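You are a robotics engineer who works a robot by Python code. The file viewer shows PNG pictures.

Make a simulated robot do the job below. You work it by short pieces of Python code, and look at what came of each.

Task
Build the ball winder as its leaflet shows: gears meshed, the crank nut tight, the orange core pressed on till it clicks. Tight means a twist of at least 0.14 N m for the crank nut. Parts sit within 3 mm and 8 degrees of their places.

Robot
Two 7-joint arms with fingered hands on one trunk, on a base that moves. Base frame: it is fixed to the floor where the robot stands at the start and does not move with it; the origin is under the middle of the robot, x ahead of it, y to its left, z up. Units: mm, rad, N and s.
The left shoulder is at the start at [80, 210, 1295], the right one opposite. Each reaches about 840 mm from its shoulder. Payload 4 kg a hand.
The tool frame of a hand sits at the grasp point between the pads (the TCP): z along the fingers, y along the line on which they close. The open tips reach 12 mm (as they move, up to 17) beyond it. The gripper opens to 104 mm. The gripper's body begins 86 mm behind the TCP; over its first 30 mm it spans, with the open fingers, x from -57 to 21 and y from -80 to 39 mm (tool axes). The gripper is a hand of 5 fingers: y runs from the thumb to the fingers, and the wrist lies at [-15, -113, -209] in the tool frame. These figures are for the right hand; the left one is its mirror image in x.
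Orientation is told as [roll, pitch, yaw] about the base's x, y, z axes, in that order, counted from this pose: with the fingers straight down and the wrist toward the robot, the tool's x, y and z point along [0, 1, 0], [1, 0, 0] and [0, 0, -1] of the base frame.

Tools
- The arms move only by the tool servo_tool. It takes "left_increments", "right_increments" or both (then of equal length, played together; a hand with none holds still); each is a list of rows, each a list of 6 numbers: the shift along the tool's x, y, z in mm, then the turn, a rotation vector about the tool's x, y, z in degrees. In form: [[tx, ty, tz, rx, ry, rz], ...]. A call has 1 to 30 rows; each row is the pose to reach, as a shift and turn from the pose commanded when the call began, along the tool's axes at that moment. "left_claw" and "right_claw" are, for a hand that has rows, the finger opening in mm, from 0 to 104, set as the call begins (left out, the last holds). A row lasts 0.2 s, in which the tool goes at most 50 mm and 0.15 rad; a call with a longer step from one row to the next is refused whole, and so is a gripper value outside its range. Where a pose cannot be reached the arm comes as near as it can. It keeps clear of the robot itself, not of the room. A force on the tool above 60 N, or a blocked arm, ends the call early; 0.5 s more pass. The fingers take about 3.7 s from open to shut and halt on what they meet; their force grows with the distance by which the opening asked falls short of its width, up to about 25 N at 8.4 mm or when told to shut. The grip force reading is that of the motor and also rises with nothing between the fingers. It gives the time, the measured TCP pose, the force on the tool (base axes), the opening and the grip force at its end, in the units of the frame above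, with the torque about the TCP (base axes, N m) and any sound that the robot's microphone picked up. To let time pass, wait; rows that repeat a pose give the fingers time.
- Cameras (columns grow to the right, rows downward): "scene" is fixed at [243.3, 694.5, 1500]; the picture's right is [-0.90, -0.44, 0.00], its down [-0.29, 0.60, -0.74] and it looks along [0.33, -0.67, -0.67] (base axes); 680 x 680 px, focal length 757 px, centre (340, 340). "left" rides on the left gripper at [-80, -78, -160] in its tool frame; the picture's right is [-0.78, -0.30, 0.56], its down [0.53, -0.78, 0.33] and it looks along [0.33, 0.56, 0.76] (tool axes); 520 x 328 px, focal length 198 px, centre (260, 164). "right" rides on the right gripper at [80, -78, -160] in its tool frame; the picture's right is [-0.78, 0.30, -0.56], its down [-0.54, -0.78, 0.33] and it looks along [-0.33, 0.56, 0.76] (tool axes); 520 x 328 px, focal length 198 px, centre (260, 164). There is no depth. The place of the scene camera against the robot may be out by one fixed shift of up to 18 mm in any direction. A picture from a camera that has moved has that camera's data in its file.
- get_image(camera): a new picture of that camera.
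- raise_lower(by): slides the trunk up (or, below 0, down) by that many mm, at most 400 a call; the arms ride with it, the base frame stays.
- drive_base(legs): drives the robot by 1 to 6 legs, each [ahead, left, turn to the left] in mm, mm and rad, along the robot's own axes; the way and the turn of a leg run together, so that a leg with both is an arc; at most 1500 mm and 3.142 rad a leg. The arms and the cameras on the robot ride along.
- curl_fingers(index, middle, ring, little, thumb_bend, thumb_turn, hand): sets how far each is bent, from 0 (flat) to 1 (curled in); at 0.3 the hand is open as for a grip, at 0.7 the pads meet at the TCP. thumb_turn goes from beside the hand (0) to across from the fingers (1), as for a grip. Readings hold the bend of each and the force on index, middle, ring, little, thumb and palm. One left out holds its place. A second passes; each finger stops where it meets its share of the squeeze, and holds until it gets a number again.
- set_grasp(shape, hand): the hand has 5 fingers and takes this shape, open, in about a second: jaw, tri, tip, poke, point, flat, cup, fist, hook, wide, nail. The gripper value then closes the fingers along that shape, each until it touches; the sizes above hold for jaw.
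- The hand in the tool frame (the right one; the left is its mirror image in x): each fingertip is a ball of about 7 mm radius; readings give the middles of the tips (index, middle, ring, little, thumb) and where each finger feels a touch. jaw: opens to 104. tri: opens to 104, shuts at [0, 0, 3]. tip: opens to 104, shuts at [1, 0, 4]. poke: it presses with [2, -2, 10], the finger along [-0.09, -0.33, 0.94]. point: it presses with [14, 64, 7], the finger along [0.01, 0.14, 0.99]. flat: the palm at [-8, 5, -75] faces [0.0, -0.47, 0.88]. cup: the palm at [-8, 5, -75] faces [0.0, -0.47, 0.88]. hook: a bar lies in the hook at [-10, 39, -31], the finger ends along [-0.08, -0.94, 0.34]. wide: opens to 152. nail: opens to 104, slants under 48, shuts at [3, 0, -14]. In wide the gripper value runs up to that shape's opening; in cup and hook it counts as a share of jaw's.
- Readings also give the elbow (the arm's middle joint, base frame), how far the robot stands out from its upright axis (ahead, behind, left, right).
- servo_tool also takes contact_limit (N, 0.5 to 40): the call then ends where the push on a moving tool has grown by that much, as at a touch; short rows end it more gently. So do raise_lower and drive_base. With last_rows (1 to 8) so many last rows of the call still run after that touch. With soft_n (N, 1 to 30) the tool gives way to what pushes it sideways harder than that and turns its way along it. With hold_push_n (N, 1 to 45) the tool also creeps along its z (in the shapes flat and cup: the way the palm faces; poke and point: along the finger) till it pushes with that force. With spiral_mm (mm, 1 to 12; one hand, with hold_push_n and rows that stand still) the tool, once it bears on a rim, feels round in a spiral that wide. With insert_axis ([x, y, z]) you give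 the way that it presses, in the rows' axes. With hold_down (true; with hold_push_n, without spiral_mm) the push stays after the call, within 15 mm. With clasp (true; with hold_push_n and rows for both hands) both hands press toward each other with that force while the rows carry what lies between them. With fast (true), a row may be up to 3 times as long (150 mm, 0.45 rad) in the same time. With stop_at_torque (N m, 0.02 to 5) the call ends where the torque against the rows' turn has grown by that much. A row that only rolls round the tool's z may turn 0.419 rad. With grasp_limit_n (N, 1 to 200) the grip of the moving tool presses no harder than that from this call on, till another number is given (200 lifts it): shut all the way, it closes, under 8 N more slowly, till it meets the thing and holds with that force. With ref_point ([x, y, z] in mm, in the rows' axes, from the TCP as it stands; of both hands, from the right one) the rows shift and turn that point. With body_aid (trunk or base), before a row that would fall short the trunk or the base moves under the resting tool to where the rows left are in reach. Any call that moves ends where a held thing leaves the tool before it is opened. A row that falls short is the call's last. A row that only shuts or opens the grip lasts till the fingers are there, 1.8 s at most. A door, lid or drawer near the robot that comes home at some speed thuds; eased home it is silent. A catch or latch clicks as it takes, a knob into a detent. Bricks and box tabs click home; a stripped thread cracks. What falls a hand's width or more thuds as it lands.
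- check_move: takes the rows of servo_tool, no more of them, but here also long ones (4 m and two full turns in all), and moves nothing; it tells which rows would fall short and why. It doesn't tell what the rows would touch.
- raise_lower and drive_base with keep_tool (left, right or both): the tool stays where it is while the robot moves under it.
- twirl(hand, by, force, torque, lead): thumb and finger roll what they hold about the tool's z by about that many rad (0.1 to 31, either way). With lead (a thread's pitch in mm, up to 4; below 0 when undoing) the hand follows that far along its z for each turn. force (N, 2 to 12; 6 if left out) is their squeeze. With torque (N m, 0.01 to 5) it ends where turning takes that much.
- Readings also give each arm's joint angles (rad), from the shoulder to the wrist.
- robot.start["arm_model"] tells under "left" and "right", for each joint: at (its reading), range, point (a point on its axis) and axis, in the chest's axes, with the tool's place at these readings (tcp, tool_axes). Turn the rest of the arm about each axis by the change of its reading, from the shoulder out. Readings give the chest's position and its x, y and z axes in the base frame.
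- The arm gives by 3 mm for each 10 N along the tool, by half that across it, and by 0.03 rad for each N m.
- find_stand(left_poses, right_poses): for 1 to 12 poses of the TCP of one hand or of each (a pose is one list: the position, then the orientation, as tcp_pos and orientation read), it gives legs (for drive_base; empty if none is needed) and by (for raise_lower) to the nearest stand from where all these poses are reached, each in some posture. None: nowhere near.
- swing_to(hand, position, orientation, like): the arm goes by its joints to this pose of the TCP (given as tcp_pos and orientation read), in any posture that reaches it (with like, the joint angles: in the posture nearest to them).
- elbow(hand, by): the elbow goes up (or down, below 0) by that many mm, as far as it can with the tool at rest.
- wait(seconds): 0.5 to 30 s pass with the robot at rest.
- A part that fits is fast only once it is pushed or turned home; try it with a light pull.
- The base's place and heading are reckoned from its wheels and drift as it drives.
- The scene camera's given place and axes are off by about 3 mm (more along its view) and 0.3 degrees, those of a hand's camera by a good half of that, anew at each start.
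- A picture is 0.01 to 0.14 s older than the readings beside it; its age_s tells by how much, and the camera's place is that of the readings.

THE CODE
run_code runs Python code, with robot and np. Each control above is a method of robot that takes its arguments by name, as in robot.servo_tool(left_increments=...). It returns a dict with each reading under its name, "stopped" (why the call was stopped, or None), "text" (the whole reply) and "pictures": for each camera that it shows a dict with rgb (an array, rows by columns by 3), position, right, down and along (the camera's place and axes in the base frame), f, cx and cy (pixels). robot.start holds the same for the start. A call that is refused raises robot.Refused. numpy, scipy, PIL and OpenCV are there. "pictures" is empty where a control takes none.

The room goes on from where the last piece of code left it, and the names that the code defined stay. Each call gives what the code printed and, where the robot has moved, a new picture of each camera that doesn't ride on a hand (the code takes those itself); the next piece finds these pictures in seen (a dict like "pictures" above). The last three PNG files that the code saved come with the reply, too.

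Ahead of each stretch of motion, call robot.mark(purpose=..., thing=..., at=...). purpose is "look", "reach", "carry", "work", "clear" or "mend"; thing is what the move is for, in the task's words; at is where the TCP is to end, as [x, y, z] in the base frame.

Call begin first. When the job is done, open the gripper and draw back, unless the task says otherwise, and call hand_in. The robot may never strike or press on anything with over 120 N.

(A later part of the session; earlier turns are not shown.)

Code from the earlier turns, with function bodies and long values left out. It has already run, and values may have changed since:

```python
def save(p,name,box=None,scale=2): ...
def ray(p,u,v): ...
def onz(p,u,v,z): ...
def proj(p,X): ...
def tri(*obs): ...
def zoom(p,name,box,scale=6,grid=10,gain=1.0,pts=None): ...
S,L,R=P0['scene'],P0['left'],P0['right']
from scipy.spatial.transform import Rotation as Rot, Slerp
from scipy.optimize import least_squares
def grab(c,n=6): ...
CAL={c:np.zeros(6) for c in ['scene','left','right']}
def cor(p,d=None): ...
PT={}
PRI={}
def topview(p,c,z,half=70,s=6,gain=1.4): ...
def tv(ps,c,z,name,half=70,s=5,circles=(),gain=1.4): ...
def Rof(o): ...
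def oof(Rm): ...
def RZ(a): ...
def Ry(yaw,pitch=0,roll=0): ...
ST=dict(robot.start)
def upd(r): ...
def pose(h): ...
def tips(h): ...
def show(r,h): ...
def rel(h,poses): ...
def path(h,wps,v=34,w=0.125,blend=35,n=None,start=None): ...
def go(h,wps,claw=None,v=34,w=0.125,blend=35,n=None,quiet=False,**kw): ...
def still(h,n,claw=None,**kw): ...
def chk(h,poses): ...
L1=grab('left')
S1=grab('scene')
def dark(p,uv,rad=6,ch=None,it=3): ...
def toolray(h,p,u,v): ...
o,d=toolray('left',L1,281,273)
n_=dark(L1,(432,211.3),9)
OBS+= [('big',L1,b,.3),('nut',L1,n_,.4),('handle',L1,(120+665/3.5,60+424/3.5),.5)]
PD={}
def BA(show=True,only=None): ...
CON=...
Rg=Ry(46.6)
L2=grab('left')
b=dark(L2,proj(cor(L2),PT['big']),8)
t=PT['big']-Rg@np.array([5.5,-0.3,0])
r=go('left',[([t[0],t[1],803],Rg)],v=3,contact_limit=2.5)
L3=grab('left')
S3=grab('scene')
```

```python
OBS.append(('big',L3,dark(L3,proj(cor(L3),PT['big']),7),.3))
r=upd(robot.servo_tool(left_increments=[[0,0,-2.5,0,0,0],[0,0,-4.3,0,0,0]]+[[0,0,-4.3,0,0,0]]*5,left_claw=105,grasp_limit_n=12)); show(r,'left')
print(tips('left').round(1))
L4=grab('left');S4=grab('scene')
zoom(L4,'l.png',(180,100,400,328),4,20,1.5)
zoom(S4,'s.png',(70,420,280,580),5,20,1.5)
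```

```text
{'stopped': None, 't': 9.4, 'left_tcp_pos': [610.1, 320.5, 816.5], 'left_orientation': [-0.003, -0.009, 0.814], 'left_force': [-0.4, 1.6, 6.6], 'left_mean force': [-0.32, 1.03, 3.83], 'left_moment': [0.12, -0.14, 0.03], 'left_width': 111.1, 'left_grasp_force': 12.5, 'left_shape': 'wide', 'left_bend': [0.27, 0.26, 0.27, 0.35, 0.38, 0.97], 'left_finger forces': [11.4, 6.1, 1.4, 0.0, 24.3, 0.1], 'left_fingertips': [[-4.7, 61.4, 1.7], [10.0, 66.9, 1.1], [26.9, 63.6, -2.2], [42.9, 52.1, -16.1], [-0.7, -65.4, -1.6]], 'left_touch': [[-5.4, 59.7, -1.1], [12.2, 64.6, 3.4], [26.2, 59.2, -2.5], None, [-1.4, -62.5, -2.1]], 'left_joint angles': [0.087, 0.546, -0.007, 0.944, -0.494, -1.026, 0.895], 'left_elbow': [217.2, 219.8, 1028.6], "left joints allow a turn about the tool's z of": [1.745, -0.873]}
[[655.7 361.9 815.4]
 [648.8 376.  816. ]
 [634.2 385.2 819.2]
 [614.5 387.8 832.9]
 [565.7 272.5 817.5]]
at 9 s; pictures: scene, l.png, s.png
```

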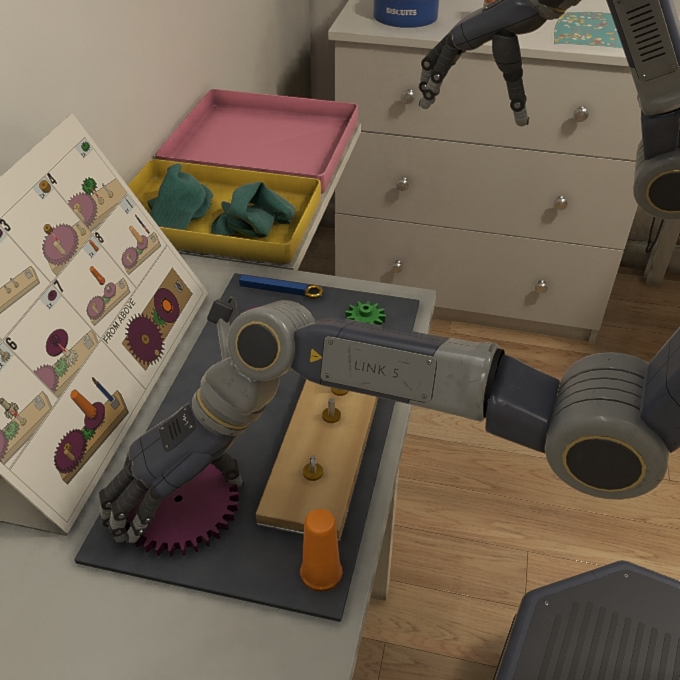

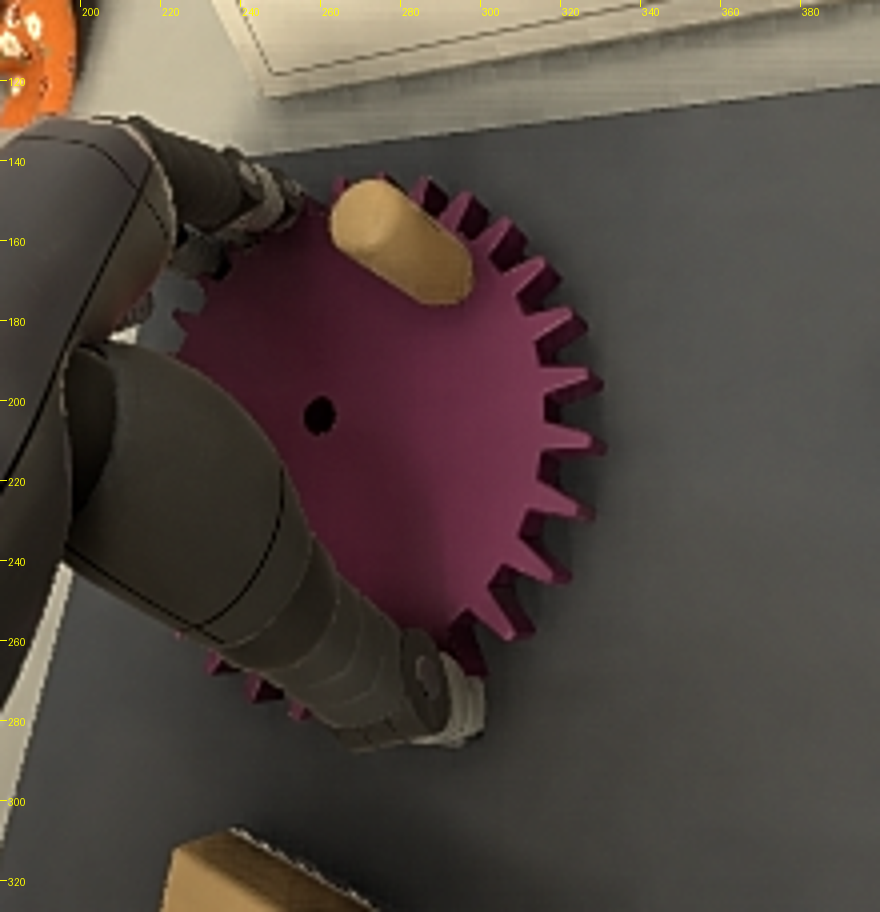

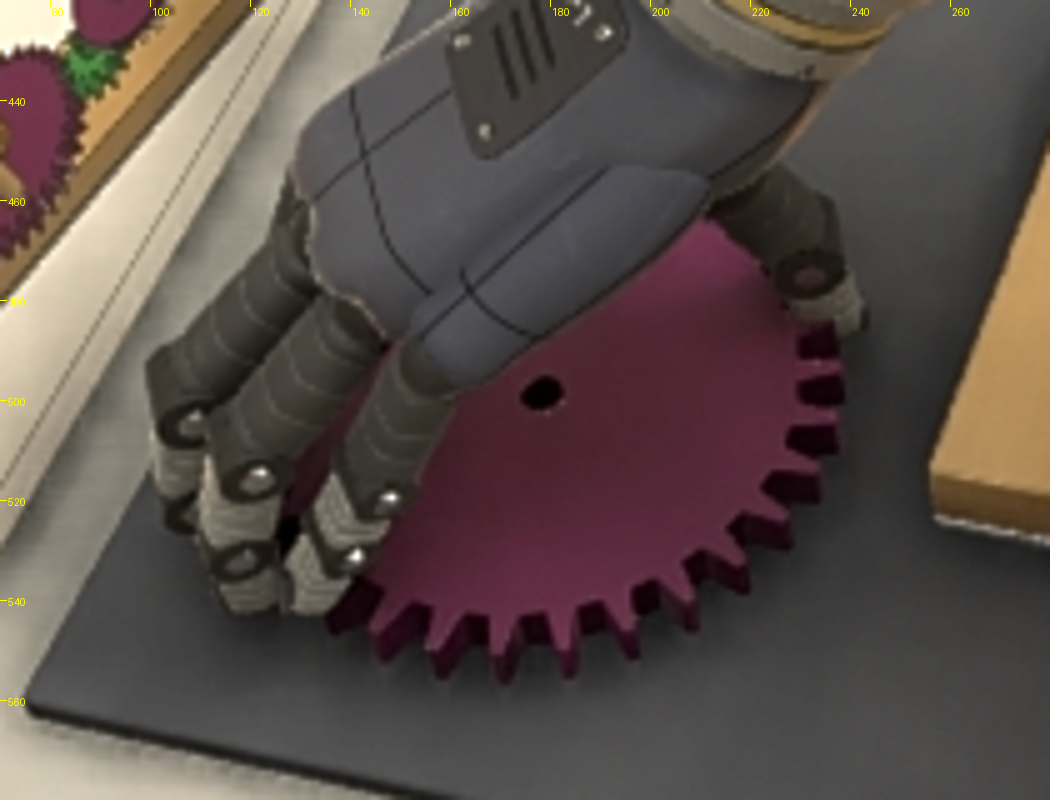

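```python
robot.mark(purpose='carry',thing='crank gear',at=[484,235,842])
p,Rm=pose('left')
r=go('left',[([p[0]-0.5,p[1]-0.5,848],Rg)],v=9)
L5=grab('left');S5=grab('scene')
zoom(L5,'l.png',(180,100,400,328),4,20,1.5)
zoom(S5,'s.png',(70,400,280,580),5,20,1.5)
```

```text
{'stopped': None, 't': 10.9, 'left_tcp_pos': [609.5, 319.5, 842.9], 'left_orientation': [0.003, 0.008, 0.805], 'left_force': [0.0, 0.3, -1.4], 'left_moment': [-0.02, 0.01, -0.01], 'left_width': 110.8, 'left_grasp_force': 12.1, 'left_shape': 'wide', 'left_bend': [0.28, 0.27, 0.27, 0.3, 0.38, 0.96], 'left_finger forces': [12.6, 6.5, 2.0, 0.0, 26.9, 0.0], 'left_fingertips': [[-4.1, 63.5, 1.0], [9.1, 64.4, 2.1], [28.0, 64.8, -2.4], [43.1, 56.6, -19.0], [-2.1, -63.0, -0.7]], 'left_touch': [[-5.1, 59.6, -0.6], [11.7, 63.0, 2.5], [27.5, 59.1, -1.4], None, [-2.3, -61.5, -2.4]], 'left_joint angles': [0.087, 0.553, 0.002, 1.035, -0.452, -1.122, 0.817], 'left_elbow': [220.3, 222.4, 1028.7], "left joints allow a turn about the tool's z of": [1.92, -1.047]}
at 11 s; pictures: scene, l.png, s.png
```

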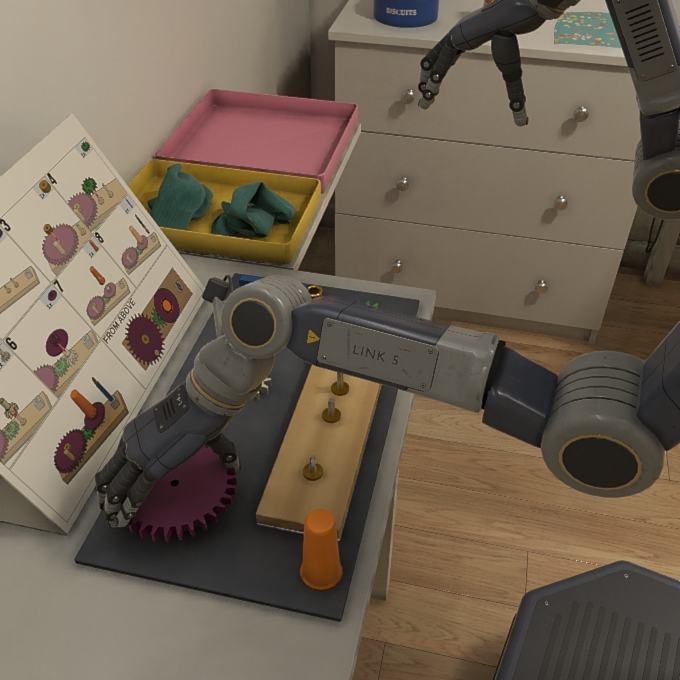

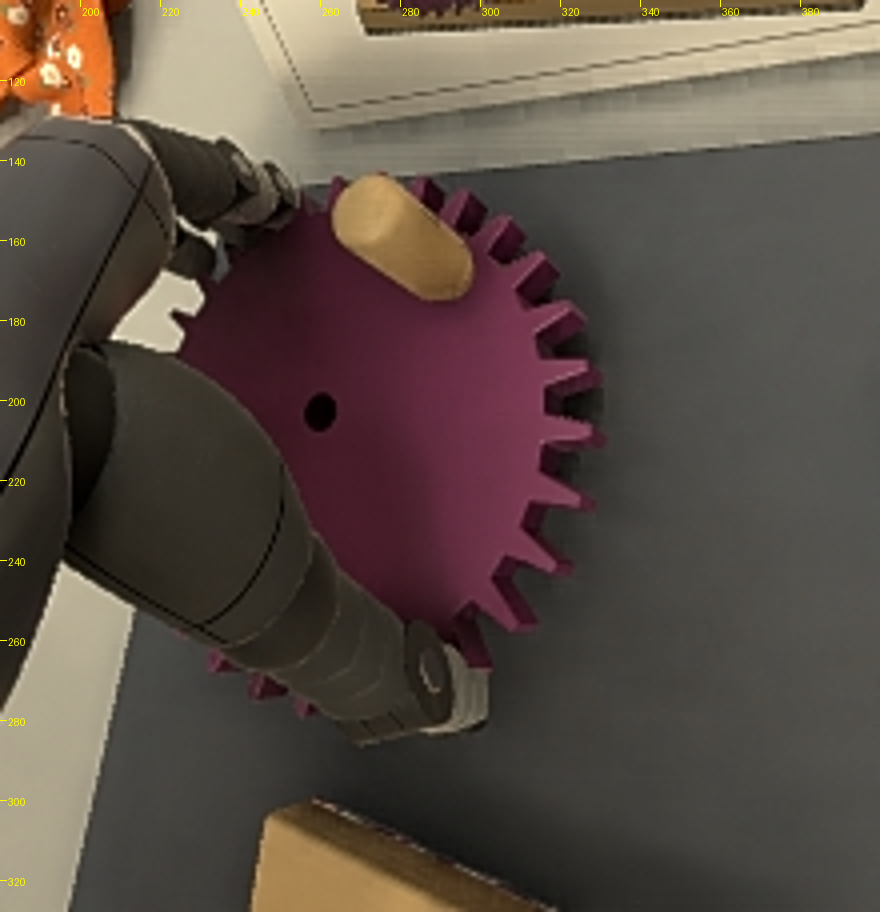

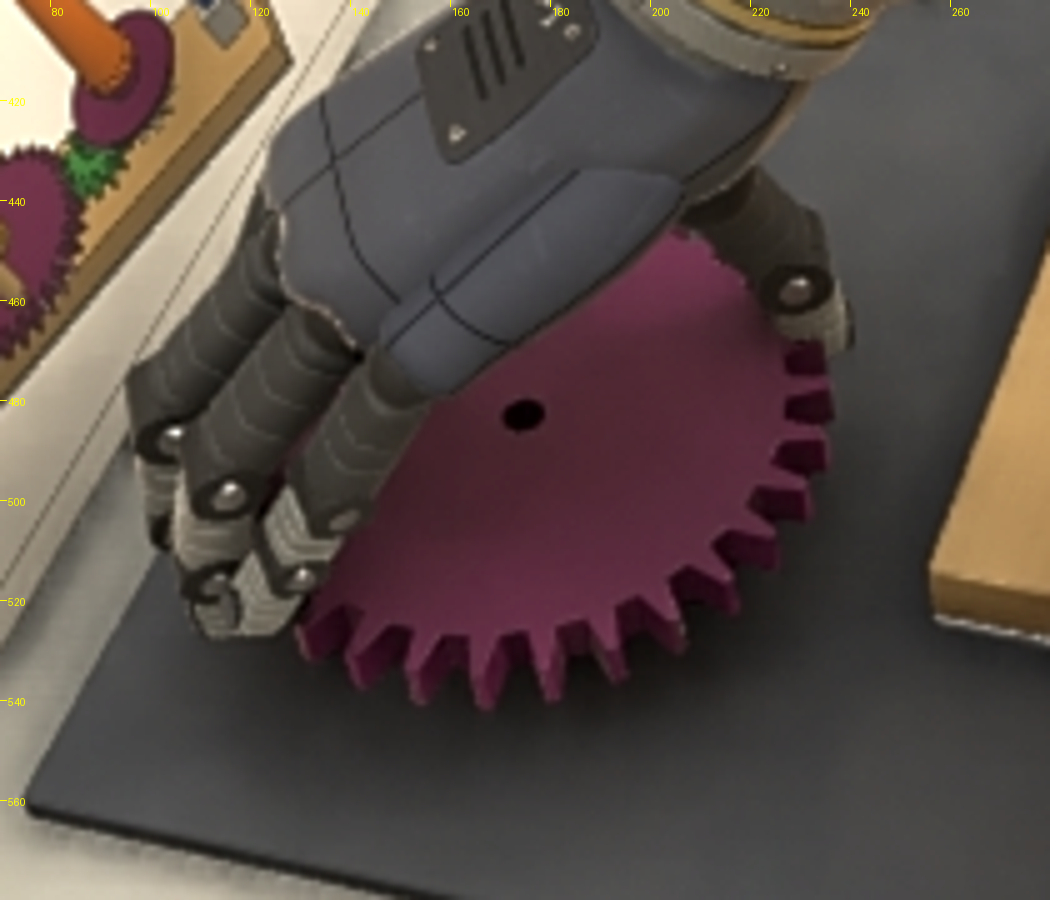

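```python
from scipy.ndimage import map_coordinates, gaussian_filter
from scipy.optimize import minimize
for nm,(l,s,ul,us) in {'h4':(L4,S4,(260,203.7),(178.2,498.6)),'h5':(L5,S5,(260,203),(174.6,482.8))}.items():
    OBS.append((nm,l,dark(l,ul,7),.3));OBS.append((nm,s,dark(s,us,7),.3))
BA(only=['big','h4','h5','stud','w1','nut'])
def samp(img,uv): return map_coordinates(img,[uv[...,1]-.5,uv[...,0]-.5],order=1,mode='nearest')
def gearpts(N,rr,rt):
    r,a=np.meshgrid(np.arange(rr-3,rt+2.1,0.5),np.arange(0,360,360/N/24))
    r=r.ravel();a=np.radians(a.ravel())
    da=(a+np.pi/N)%(2*np.pi/N)-np.pi/N
    hw=np.interp(r,[rr,rt],[3.3,0.9])
    sd=np.maximum(np.minimum(hw-np.abs(da*r),rt-r),rr-r)
    return np.stack([r*np.cos(a),r*np.sin(a),0*r],1),np.clip(.5+sd/1.2,0,1)
def overlay(p,name,X,box,scale=5,gain=1.5): zoom(p,name,box,scale,20,gain,pts=proj(cor(p),X))
def tipsg(c,Rm,N,rt): 
    a=np.arange(N)*2*np.pi/N; return c+np.stack([rt*np.cos(a),rt*np.sin(a),0*a],1)@Rm.T
tl=np.array([(542,254),(569,304),(586,363),(592,430),(581,502),(558,570),(519,628),(472,664),(173,313)])/4+[180,100]
ts=np.array([(828,390),(824,438),(806,486),(777,534),(736,581),(683,622),(621,655),(553,672),(485,680),(417,676),(356,658),(301,630)])/5+[70,400]
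def fitgear(obsl,c0,N,rt,ph0=None,holes=()):
    def f(x):
        Rm=Rot.from_rotvec(np.radians([x[3],x[4],0])).as_matrix()@RZ(x[5]);T=tipsg(x[:3],Rm,N,rt);r=[]
        for p,uv in obsl:
            q=proj(cor(p),T)
            for u in uv: r+=list(q[np.argmin(np.linalg.norm(q-u,axis=1))]-u)
        for p,u in holes: r+=list((proj(cor(p),x[:3])-u)*3)
        return np.array(r)
    best=min((least_squares(f,[*c0,0,0,a]) for a in np.arange(0,360/N,90/N)),key=lambda s:s.cost)
    return best.x,np.sqrt(np.mean(best.fun**2))
x,e=fitgear([(L5,tl),(S5,ts)],PT['h5'],30,64,holes=[(L5,dark(L5,(260,203),7)),(S5,dark(S5,(174.6,482.8),7))]);print(x.round(2),e)
p,Rm=pose('left'); print('hole in tool',Rm.T@(PT['h5']-p))
ht,e=tri((cor(L5),180+368/4,100+215/4),(cor(L5),180+368/4,100+215/4)) if 0 else (None,None)
Rg5=Rot.from_rotvec(np.radians([x[3],x[4],0])).as_matrix()@RZ(x[5]); print('axis in tool',Rm.T@Rg5[:,2])
```

```text
cost 15.313891006792375
scene [ 8.19  5.85  9.75  0.14  0.13 -0.13]
left [ 0.64 -1.11  0.86  0.03  0.12  0.09]
right [ 0.62 -0.96  0.51  0.03  0.16  0.08]
big [605.3 322.8 816.7] [('s', [-0.1, -0.0]), ('l', [0.1, 0.1]), ('l', [0.1, 0.0]), ('l', [-0.3, 0.0]), ('l', [0.2, -0.0])]
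h4 [606.2 321.2 817.2] [('l', [-0.0, -0.4]), ('s', [0.4, 0.1])]
h5 [607.1 321.2 844.2] [('l', [0.0, 0.2]), ('s', [-0.2, -0.0])]
nut [654.1 198.6 818.1] [('s', [0.0, -0.1]), ('l', [0.1, 0.0]), ('r', [0.1, 0.1]), ('l', [-0.1, -0.0])]
stud [488.3 234.8 856.3] [('s', [-0.0, 0.0]), ('l', [-0.2, 0.0])]
w1 [488.3 234.8 832. ] [('s', [0.0, -0.1]), ('l', [0.2, 0.0])]
[ 6.0710e+02  3.2113e+02  8.4389e+02 -2.1000e-01 -4.0000e-01  9.7500e+00] 0.698269321733479
hole in tool [ 2.93057786 -0.43236229 -1.28748961]
axis in tool [ 0.01052297 -0.01017693 -0.99989284]
at 11 s; pictures: none, as the robot has not moved
```

```python
hg=np.array([2.9,-0.4,-1.3]); ag=np.array([0.007,-0.007,-1.0]); ag/=np.linalg.norm(ag)
def level(Rm,ax):
    a=Rm@ax; v=np.cross(a,[0,0,1.]); s=np.linalg.norm(v)
    return Rot.from_rotvec(v/s*np.arctan2(s,a[2])).as_matrix()@Rm if s>1e-9 else Rm
Rp=level(Ry(-91),ag)
tgt=np.array([*PT['stud'][:2],878])-Rp@hg; print(tgt)
p,Rm=pose('left')
wps=[([p[0]-5,p[1]-4,893],Ry(35)),([tgt[0],tgt[1],893],Ry(-85)),(tgt,Rp)]
ps=path('left',wps); print(len(ps)); chk('left',ps)
r=go('left',wps)
L6=grab('left');S6=grab('scene');R6=grab('right')
zoom(L6,'l.png',(180,40,520,328),4,20,1.5)
zoom(S6,'s.png',(220,360,420,540),5,20,1.5)
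```

```text
[485.40778027 234.41213309 876.67696483]
22
every row is in reach
left fingertips at the last pose, as now bent (base frame): [[481.0, 171.0, 875.0], [494.0, 170.0, 874.0], [513.0, 168.0, 878.0], [528.0, 176.0, 895.0], [485.0, 297.0, 877.0]]
{'stopped': None, 't': 15.7, 'left_tcp_pos': [487.5, 234.4, 875.9], 'left_orientation': [0.006, 0.009, -1.586], 'left_force': [0.3, -0.9, -0.4], 'left_moment': [-0.02, 0.0, -0.01], 'left_width': 110.8, 'left_grasp_force': 11.6, 'left_shape': 'wide', 'left_bend': [0.28, 0.27, 0.27, 0.3, 0.38, 0.96], 'left_finger forces': [12.7, 6.3, 2.0, 0.0, 26.9, 0.0], 'left_fingertips': [[-4.1, 63.5, 1.0], [9.1, 64.4, 2.1], [28.0, 64.8, -2.4], [43.1, 56.6, -19.0], [-2.1, -63.0, -0.7]], 'left_touch': [[-6.6, 59.9, 0.0], [10.5, 62.0, 2.6], [26.9, 59.6, -2.3], None, [-2.0, -61.9, -1.7]], 'left_joint angles': [0.435, 0.576, -0.208, 1.126, 0.749, -1.813, -1.716], 'left_elbow': [213.0, 275.2, 1032.5], "left joints allow a turn about the tool's z of": [1.745, -4.887]}
at 16 s; pictures: scene, l.png, s.png
```

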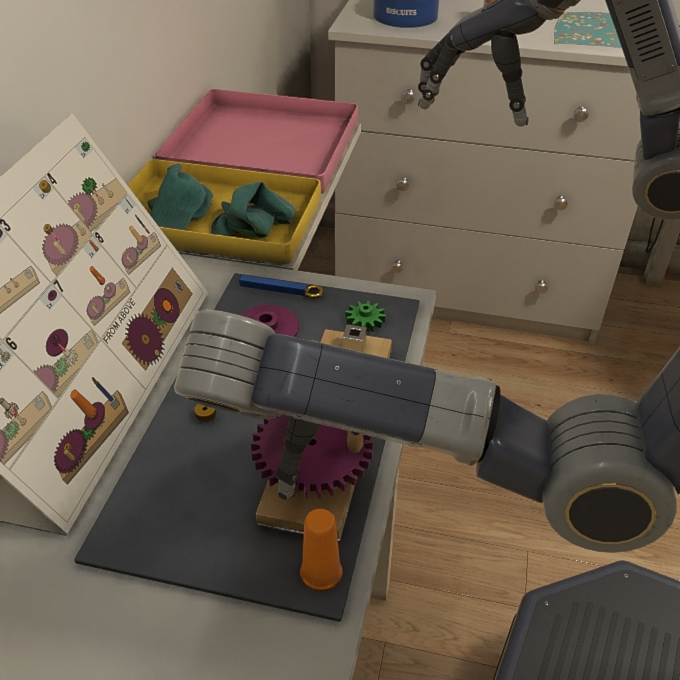

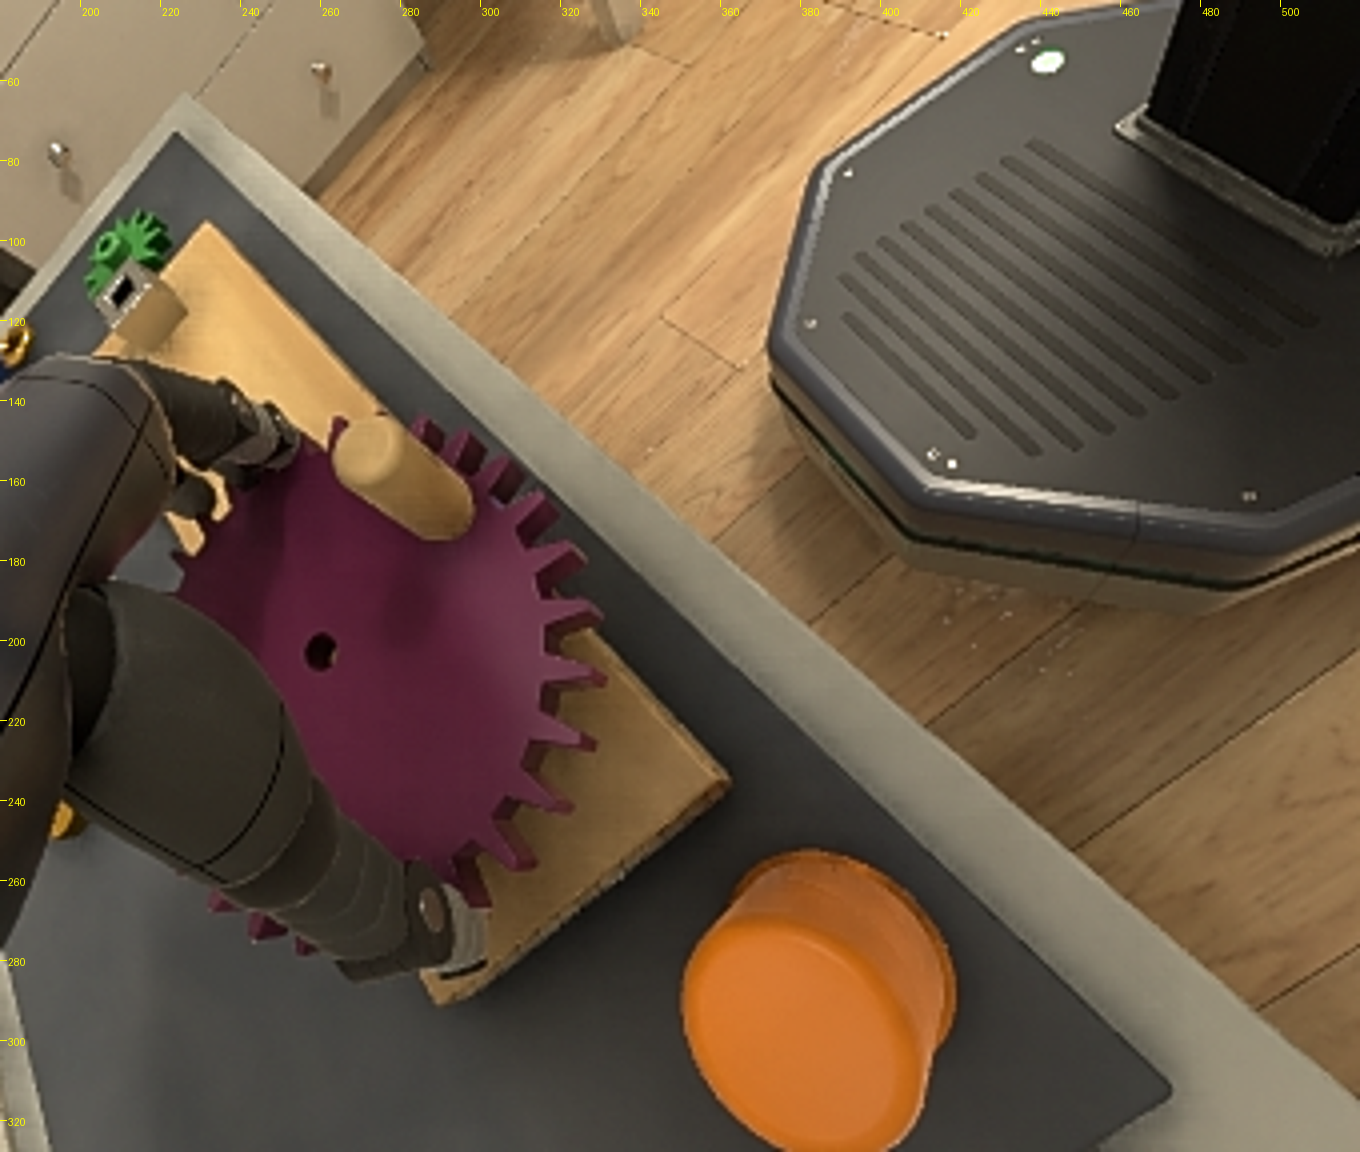

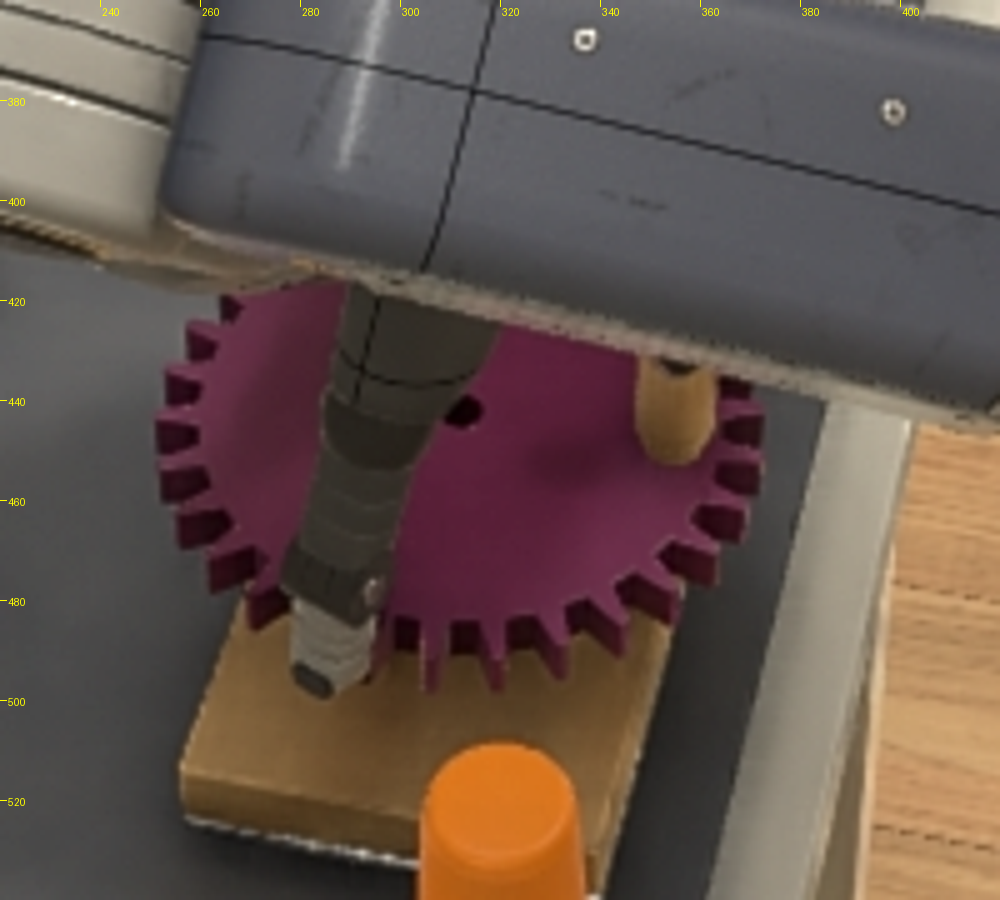

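```python
OBS+=[('boardFL',L6,(290,291.5),.8),('boardNR',L6,(231.3,95.3),.7),('sock',L6,(210.5,112.5),.4),('green',L6,(207,100.8),.4),
('h6',L6,(260.05,202.9),.3),('h6',S6,(312.4,442.2),.35)]
print(proj(cor(L6),[PT[k] for k in ['boardFL','boardNR','sock','green']]))
zoom(R6,'r.png',(0,0,200,200),5,20,1.3)
BA(only=['h6','stud','w1','boardFL','sock','green','boardNR'])
p,Rm=pose('left'); print('hole in tool',Rm.T@(PT['h6']-p)); print(dark(L5,(260,203),7))
for q in (L,L1,L2,L3,L5,L6): print(q['position'])
print(Rm.T@(L6['position']-p), Rm.T@L6['along'],Rm.T@L6['right'])
zoom(S6,'s.png',(295,425,335,465),20,5,1.5)
```

```text
[[287.70826726 291.49735264]
 [230.18536312  95.80333625]
 [209.21577282 113.43050618]
 [205.0932134  101.82361071]]
cost 19.42067484670998
scene [ 8.18  5.79  9.81  0.08  0.18 -0.13]
left [ 0.15 -0.32  0.75 -0.01  0.09  0.11]
right [ 0.27 -0.63  0.02 -0.01  0.11  0.08]
boardFL [516.1 308.8 829.7] [('s', [0.0, 0.2]), ('l', [-0.4, 0.1]), ('l', [-0.2, -0.3])]
boardNR [496.4  -3.8 827.5] [('l', [-0.2, -0.1]), ('r', [0.0, 0.1]), ('l', [0.1, -0.2])]
green [554.3 -50.2 826.3] [('s', [0.0, 0.0]), ('l', [0.1, 0.1]), ('r', [-0.1, 0.3]), ('l', [-0.7, 0.3])]
h6 [486.1 236.9 882.7] [('l', [0.1, 0.0]), ('s', [-0.1, -0.1])]
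sock [533.6  30.2 852.6] [('s', [-0.1, 0.0]), ('l', [0.3, 0.1]), ('r', [0.0, -0.3]), ('l', [-0.1, 0.1])]
stud [487.3 235.3 856.3] [('s', [-0.0, 0.0]), ('l', [-0.2, -0.0])]
w1 [487.3 235.3 832. ] [('s', [0.0, -0.0]), ('l', [0.2, -0.0])]
hole in tool [-1.35207521 -2.51751241 -6.78488046]
[260.13096169 203.13487099]
[ 380.2  170.  1223.8]
[ 611.3  209.6 1056.1]
[614.6 207.8 985.2]
[614.  206.6 968.1]
[ 614.5  208.6 1003.5]
[ 405.5  311.3 1035.7]
[ -82.20347283  -77.07957622 -159.60882803] [0.33451766 0.55546473 0.76135244] [-0.77631349 -0.29554297  0.55673475]
at 16 s; pictures: r.png, s.png
```

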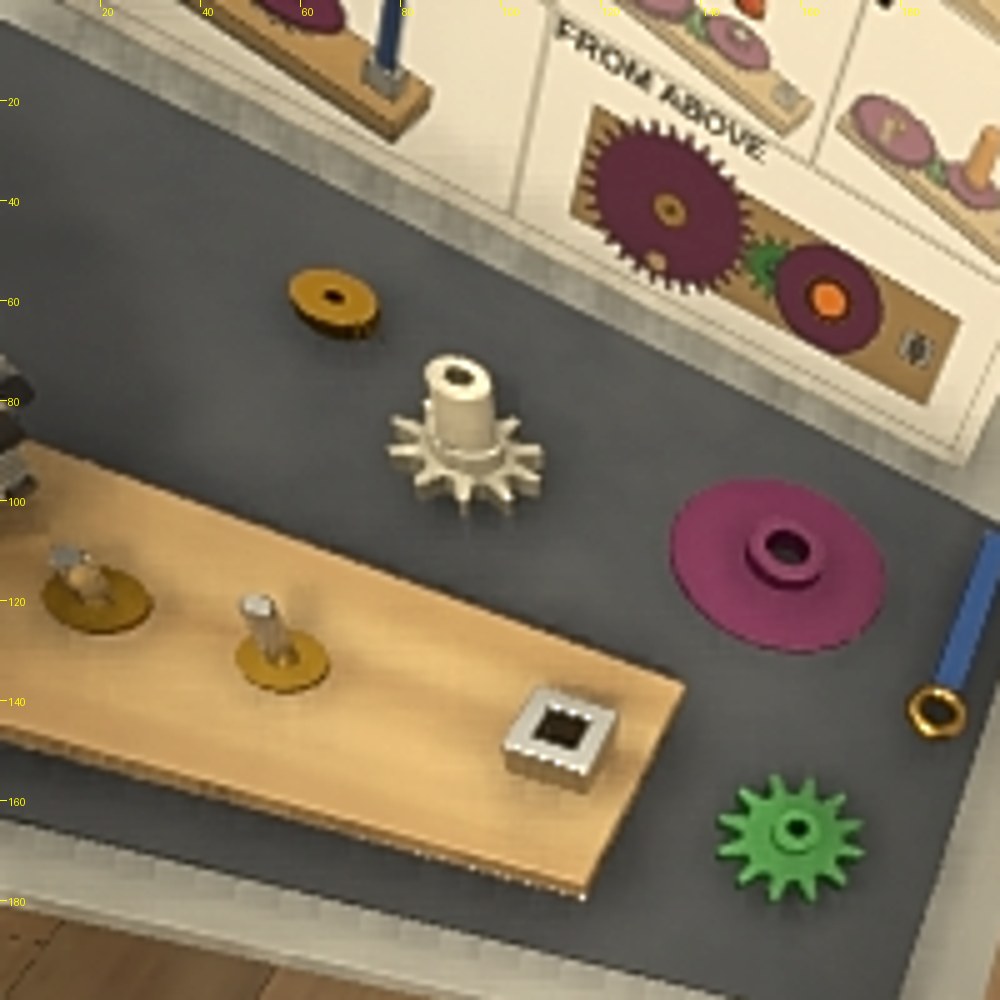

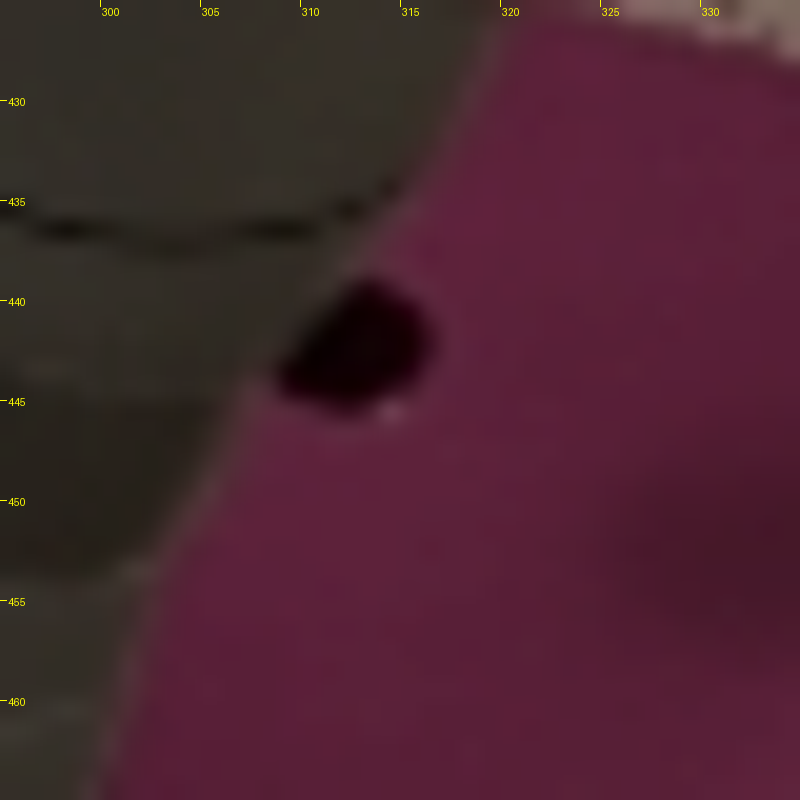

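```python
def camA(p):
    A=np.stack([p['right'],p['down'],p['along']],1).astype(float);U,_,Vt=np.linalg.svd(A);return U@Vt
ML=np.array([[-0.7759,-0.2968,0.5567],[0.5347,-0.7778,0.3305],[0.3349,0.5542,0.7621]]).T
U,_,Vt=np.linalg.svd(ML);ML=U@Vt
MR=np.diag([-1,1,1])@ML@np.diag([-1,1,1])
MNT={'left':(np.array([-80,-78,-160.]),ML),'right':(np.array([80,-78,-160.]),MR)}
def cpose(p):
    t,M=MNT[p['cam']];Rm=camA(p)@M.T;return np.array(p['position'])-Rm@t,Rm
reads=[[457.6,250.5,1062.4],[608.0,321.8,896.6],[608.7,319.3,824.0],[609.0,319.3,808.1],[610.1,320.5,816.5],[609.5,319.5,842.9],[487.5,234.4,875.9]]
for q,rd in zip((L,L1,L2,L3,L4,L5,L6),reads):
    t,Rm=cpose(q);print(t.round(1),oof(Rm).round(4),'read-cam',(rd-t).round(1))
for q in (R,R6): t,Rm=cpose(q);print(t.round(1),oof(Rm).round(4))
print(ST['right_tcp_pos'],ST['right_orientation'])
def corp(p): return cor(p,CAL[p['cam']]+PD.get(id(p),0))
d5=np.linalg.norm(PT['h5']-corp(L5)['position']);d4=np.linalg.norm(PT['h4']-corp(L4)['position'])
o,d=ray(corp(L6),260.05,202.9);h=o+d*d5;print(d4,d5,h,proj(cor(S6),h),PD[id(L6)], onz(cor(S6),312.4,442.3,h[2]))
```

```text
[ 458.2  250.1 1063.9] [ 0.0006 -0.0001  0.0005] read-cam [-0.6  0.4 -1.5]
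[607.7 321.9 896.6] [ 5.0e-04 -5.4e-03  8.1e-01] read-cam [ 0.3 -0.1  0. ]
[609.6 318.7 824.7] [-0.0032  0.0035  0.8177] read-cam [-0.9  0.6 -0.7]
[610.1 318.7 808.4] [-0.0018 -0.0059  0.8155] read-cam [-1.1  0.6 -0.3]
[608.4 320.5 814.1] [-0.003  -0.0129  0.8136] read-cam [ 1.7 -0.   2.4]
[610.  319.8 843.2] [0.0021 0.0063 0.8048] read-cam [-0.5 -0.3 -0.3]
[485.2 233.2 875.6] [ 0.0053  0.0072 -1.5857] read-cam [2.3 1.2 0.3]
[ 469.  -151.9 1092.6] [0.0005 0.0002 0.0005]
[ 469.8 -152.5 1093.9] [-0.0006  0.0015  0.0011]
[468.8, -151.0, 1092.2] [-0.002, 0.001, 0.0]
192.67022221394762 194.84158986485303 [489.33170469 233.98881106 876.85003998] [311.01497071 442.78432705] [-0.11259605  0.07479293  0.0176688  -0.01592013 -0.03692584 -0.02073669] [488.3314242  232.76301716 876.85003998]
at 16 s; pictures: none, as the robot has not moved
```

```python
OBS[:]=[o for o in OBS if o[0]!='h6']
CMD={}
def meas(h): return np.array(ST[h+'_tcp_pos'],float),Rof(ST[h+'_orientation'])
def est(h,p=None):
    if p is None: p=grab(h,1)
    t,Rm=cpose(p); t2,R2=meas(h)
    return 0.75*t+0.25*t2,Rot.from_matrix([Rm,R2]).mean([.7,.3]).as_matrix()
def sync(h,p=None): CMD[h]=est(h,p); return CMD[h]
def pose(h): return CMD[h][0].copy(),CMD[h][1].copy()
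def tips(h):
    p,Rm=est(h); return p+np.array(ST[h+'_fingertips'])@Rm.T
def show(r,h):
    keys=['_tcp_pos','_force','_mean force','_moment','_width','_grasp_force','_finger forces','_fingertips','_touch','_joint angles']
    t,Rm=est(h)
    print('t',r['t'],'stopped',r['stopped'],'EST',t.round(1),np.degrees(oof(Rm)).round(2),'CMD',CMD[h][0].round(1),np.degrees(oof(CMD[h][1])).round(2))
    print({k:r[h+k] for k in keys if h+k in r},{k:v for k,v in r.items() if not k.startswith(('left_','right_','chest','stands','robot x','trunk','text','pictures','stopped')) and k!='t' and 'joints allow' not in k})
def run(h,poses,claw=None,quiet=False,**kw):
    a={h+'_increments':rel(h,poses)}
    if claw is not None: a[h+'_claw']=claw
    r=upd(robot.servo_tool(**a,**kw))
    if r['stopped'] or any(k in kw for k in('hold_push_n','soft_n')): sync(h)
    else: CMD[h]=(np.array(poses[-1][0],float),poses[-1][1])
    if not quiet: show(r,h)
    return r
def go(h,wps,claw=None,v=34,w=0.125,blend=35,n=None,**kw): return run(h,path(h,wps,v,w,blend,n),claw,**kw)
def still(h,n,claw=None,**kw): return run(h,[pose(h)]*n,claw,**kw)
def RV(v): return Rot.from_rotvec(np.radians(v)).as_matrix()
sync('left',L6);sync('right',R6)
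p,Rm=pose('left'); Rn=RV([0,-0.7,0])@Rm; q=p+[-1.2,1.5,0]
r=go('left',[(q+[0,0,-5],Rn),([q[0],q[1],838],Rn)],v=3,blend=2,contact_limit=3)
L7=grab('left');S7=grab('scene')
zoom(L7,'l.png',(200,130,360,300),6,20,1.5)
zoom(S7,'s.png',(220,380,420,540),5,20,1.5)
```

```text
t 19.1 stopped stopped in row 14 (left hand): the force on the tool changed by as much as was asked; the commanded pose now lies on the row's line, as far along as the tool got EST [485.6 234.1 844.1] [  1.05   0.39 -90.81] CMD [485.6 234.1 844.1] [  1.05   0.39 -90.81]
{'_tcp_pos': [486.2, 234.9, 843.3], '_force': [0.9, -0.5, -1.0], '_moment': [0.01, 0.02, 0.01], '_width': 110.8, '_grasp_force': 12.0, '_finger forces': [12.7, 6.5, 1.8, 0.0, 26.9, 0.0], '_fingertips': [[-4.1, 63.5, 1.0], [9.1, 64.4, 2.1], [28.0, 64.8, -2.4], [43.1, 56.6, -19.0], [-2.1, -63.0, -0.7]], '_touch': [[-6.3, 60.0, -1.3], [11.6, 61.7, 2.6], [26.4, 59.0, -2.1], None, [-1.2, -62.3, -2.0]], '_joint angles': [0.438, 0.55, -0.211, 1.056, 0.735, -1.731, -1.785]} {}
at 19 s; pictures: scene, l.png, s.png
```

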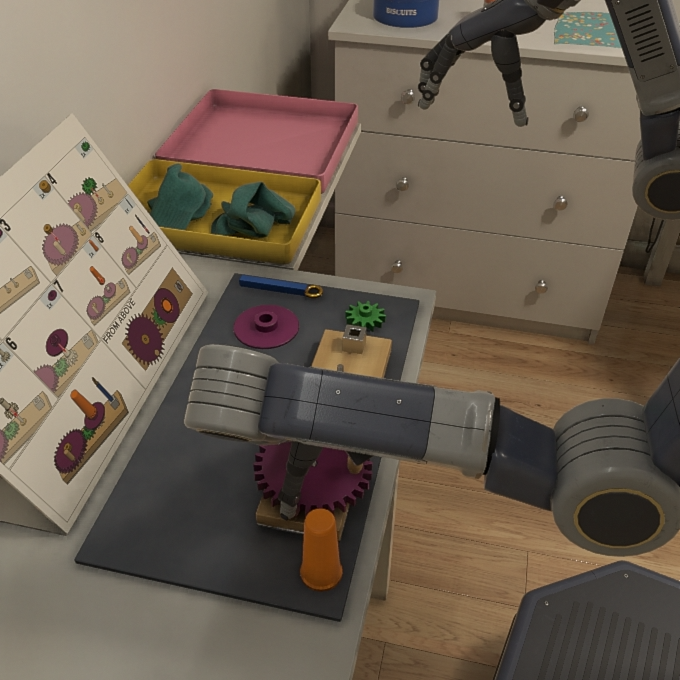

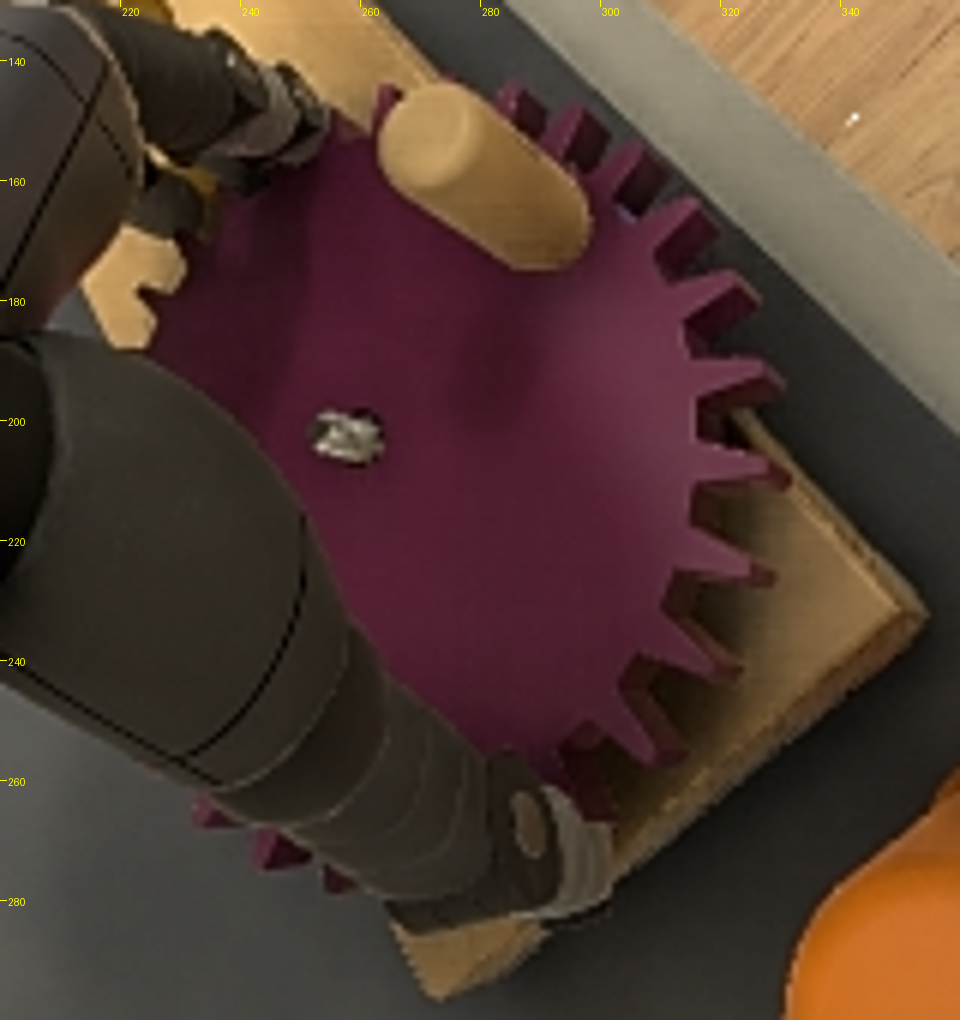

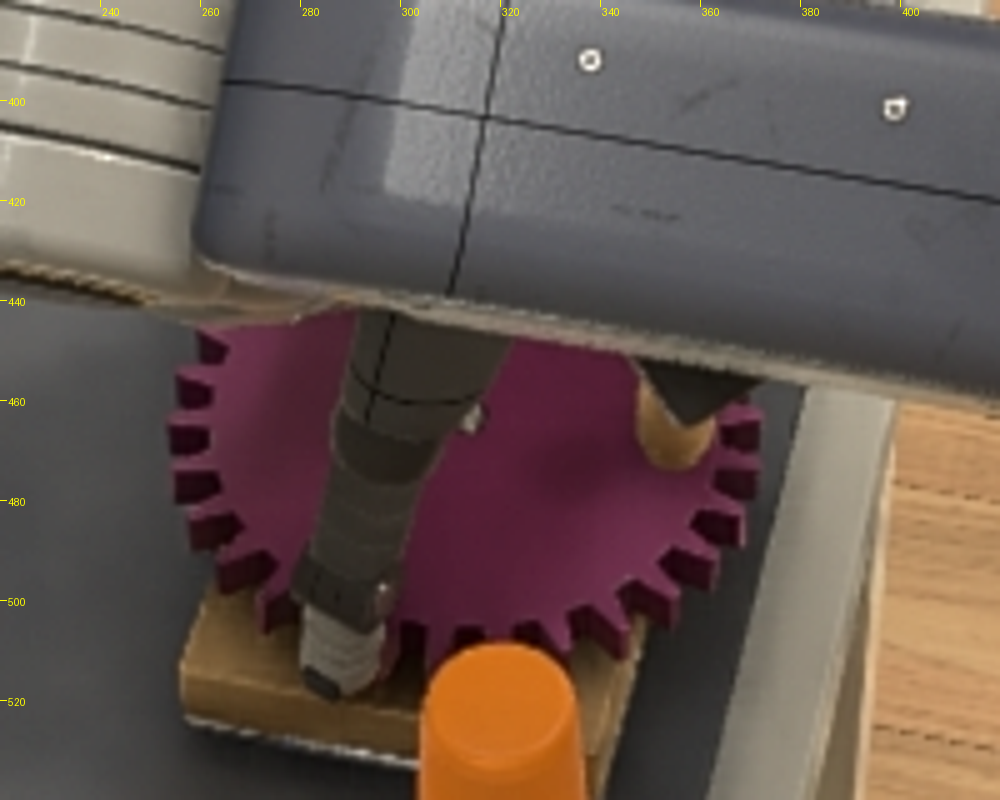

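```python
robot.mark(purpose='work',thing='crank gear',at=[485,234,841])
r=still('left',5,hold_push_n=4)
L8=grab('left');S8=grab('scene')
zoom(L8,'l.png',(200,130,360,300),6,20,1.5)
zoom(S8,'s.png',(220,380,420,540),5,20,1.5)
```

```text
t 20.2 stopped None EST [485.8 234.1 843.7] [  1.12   0.34 -90.79] CMD [485.8 234.1 843.7] [  1.12   0.34 -90.79]
{'_tcp_pos': [486.4, 234.8, 842.9], '_force': [0.0, 0.3, 3.1], '_mean force': [0.16, 0.51, 2.51], '_moment': [-0.06, 0.04, 0.0], '_width': 110.8, '_grasp_force': 12.1, '_finger forces': [13.2, 6.6, 1.8, 0.0, 27.1, 0.0], '_fingertips': [[-4.1, 63.5, 1.0], [9.1, 64.4, 2.1], [28.0, 64.8, -2.4], [43.1, 56.6, -19.0], [-2.1, -63.0, -0.7]], '_touch': [[-4.9, 59.7, -1.2], [10.9, 61.4, 1.9], [27.1, 59.2, -2.2], None, [-2.2, -61.5, -2.4]], '_joint angles': [0.438, 0.552, -0.211, 1.051, 0.737, -1.73, -1.787]} {}
at 20 s; pictures: scene, l.png, s.png
```

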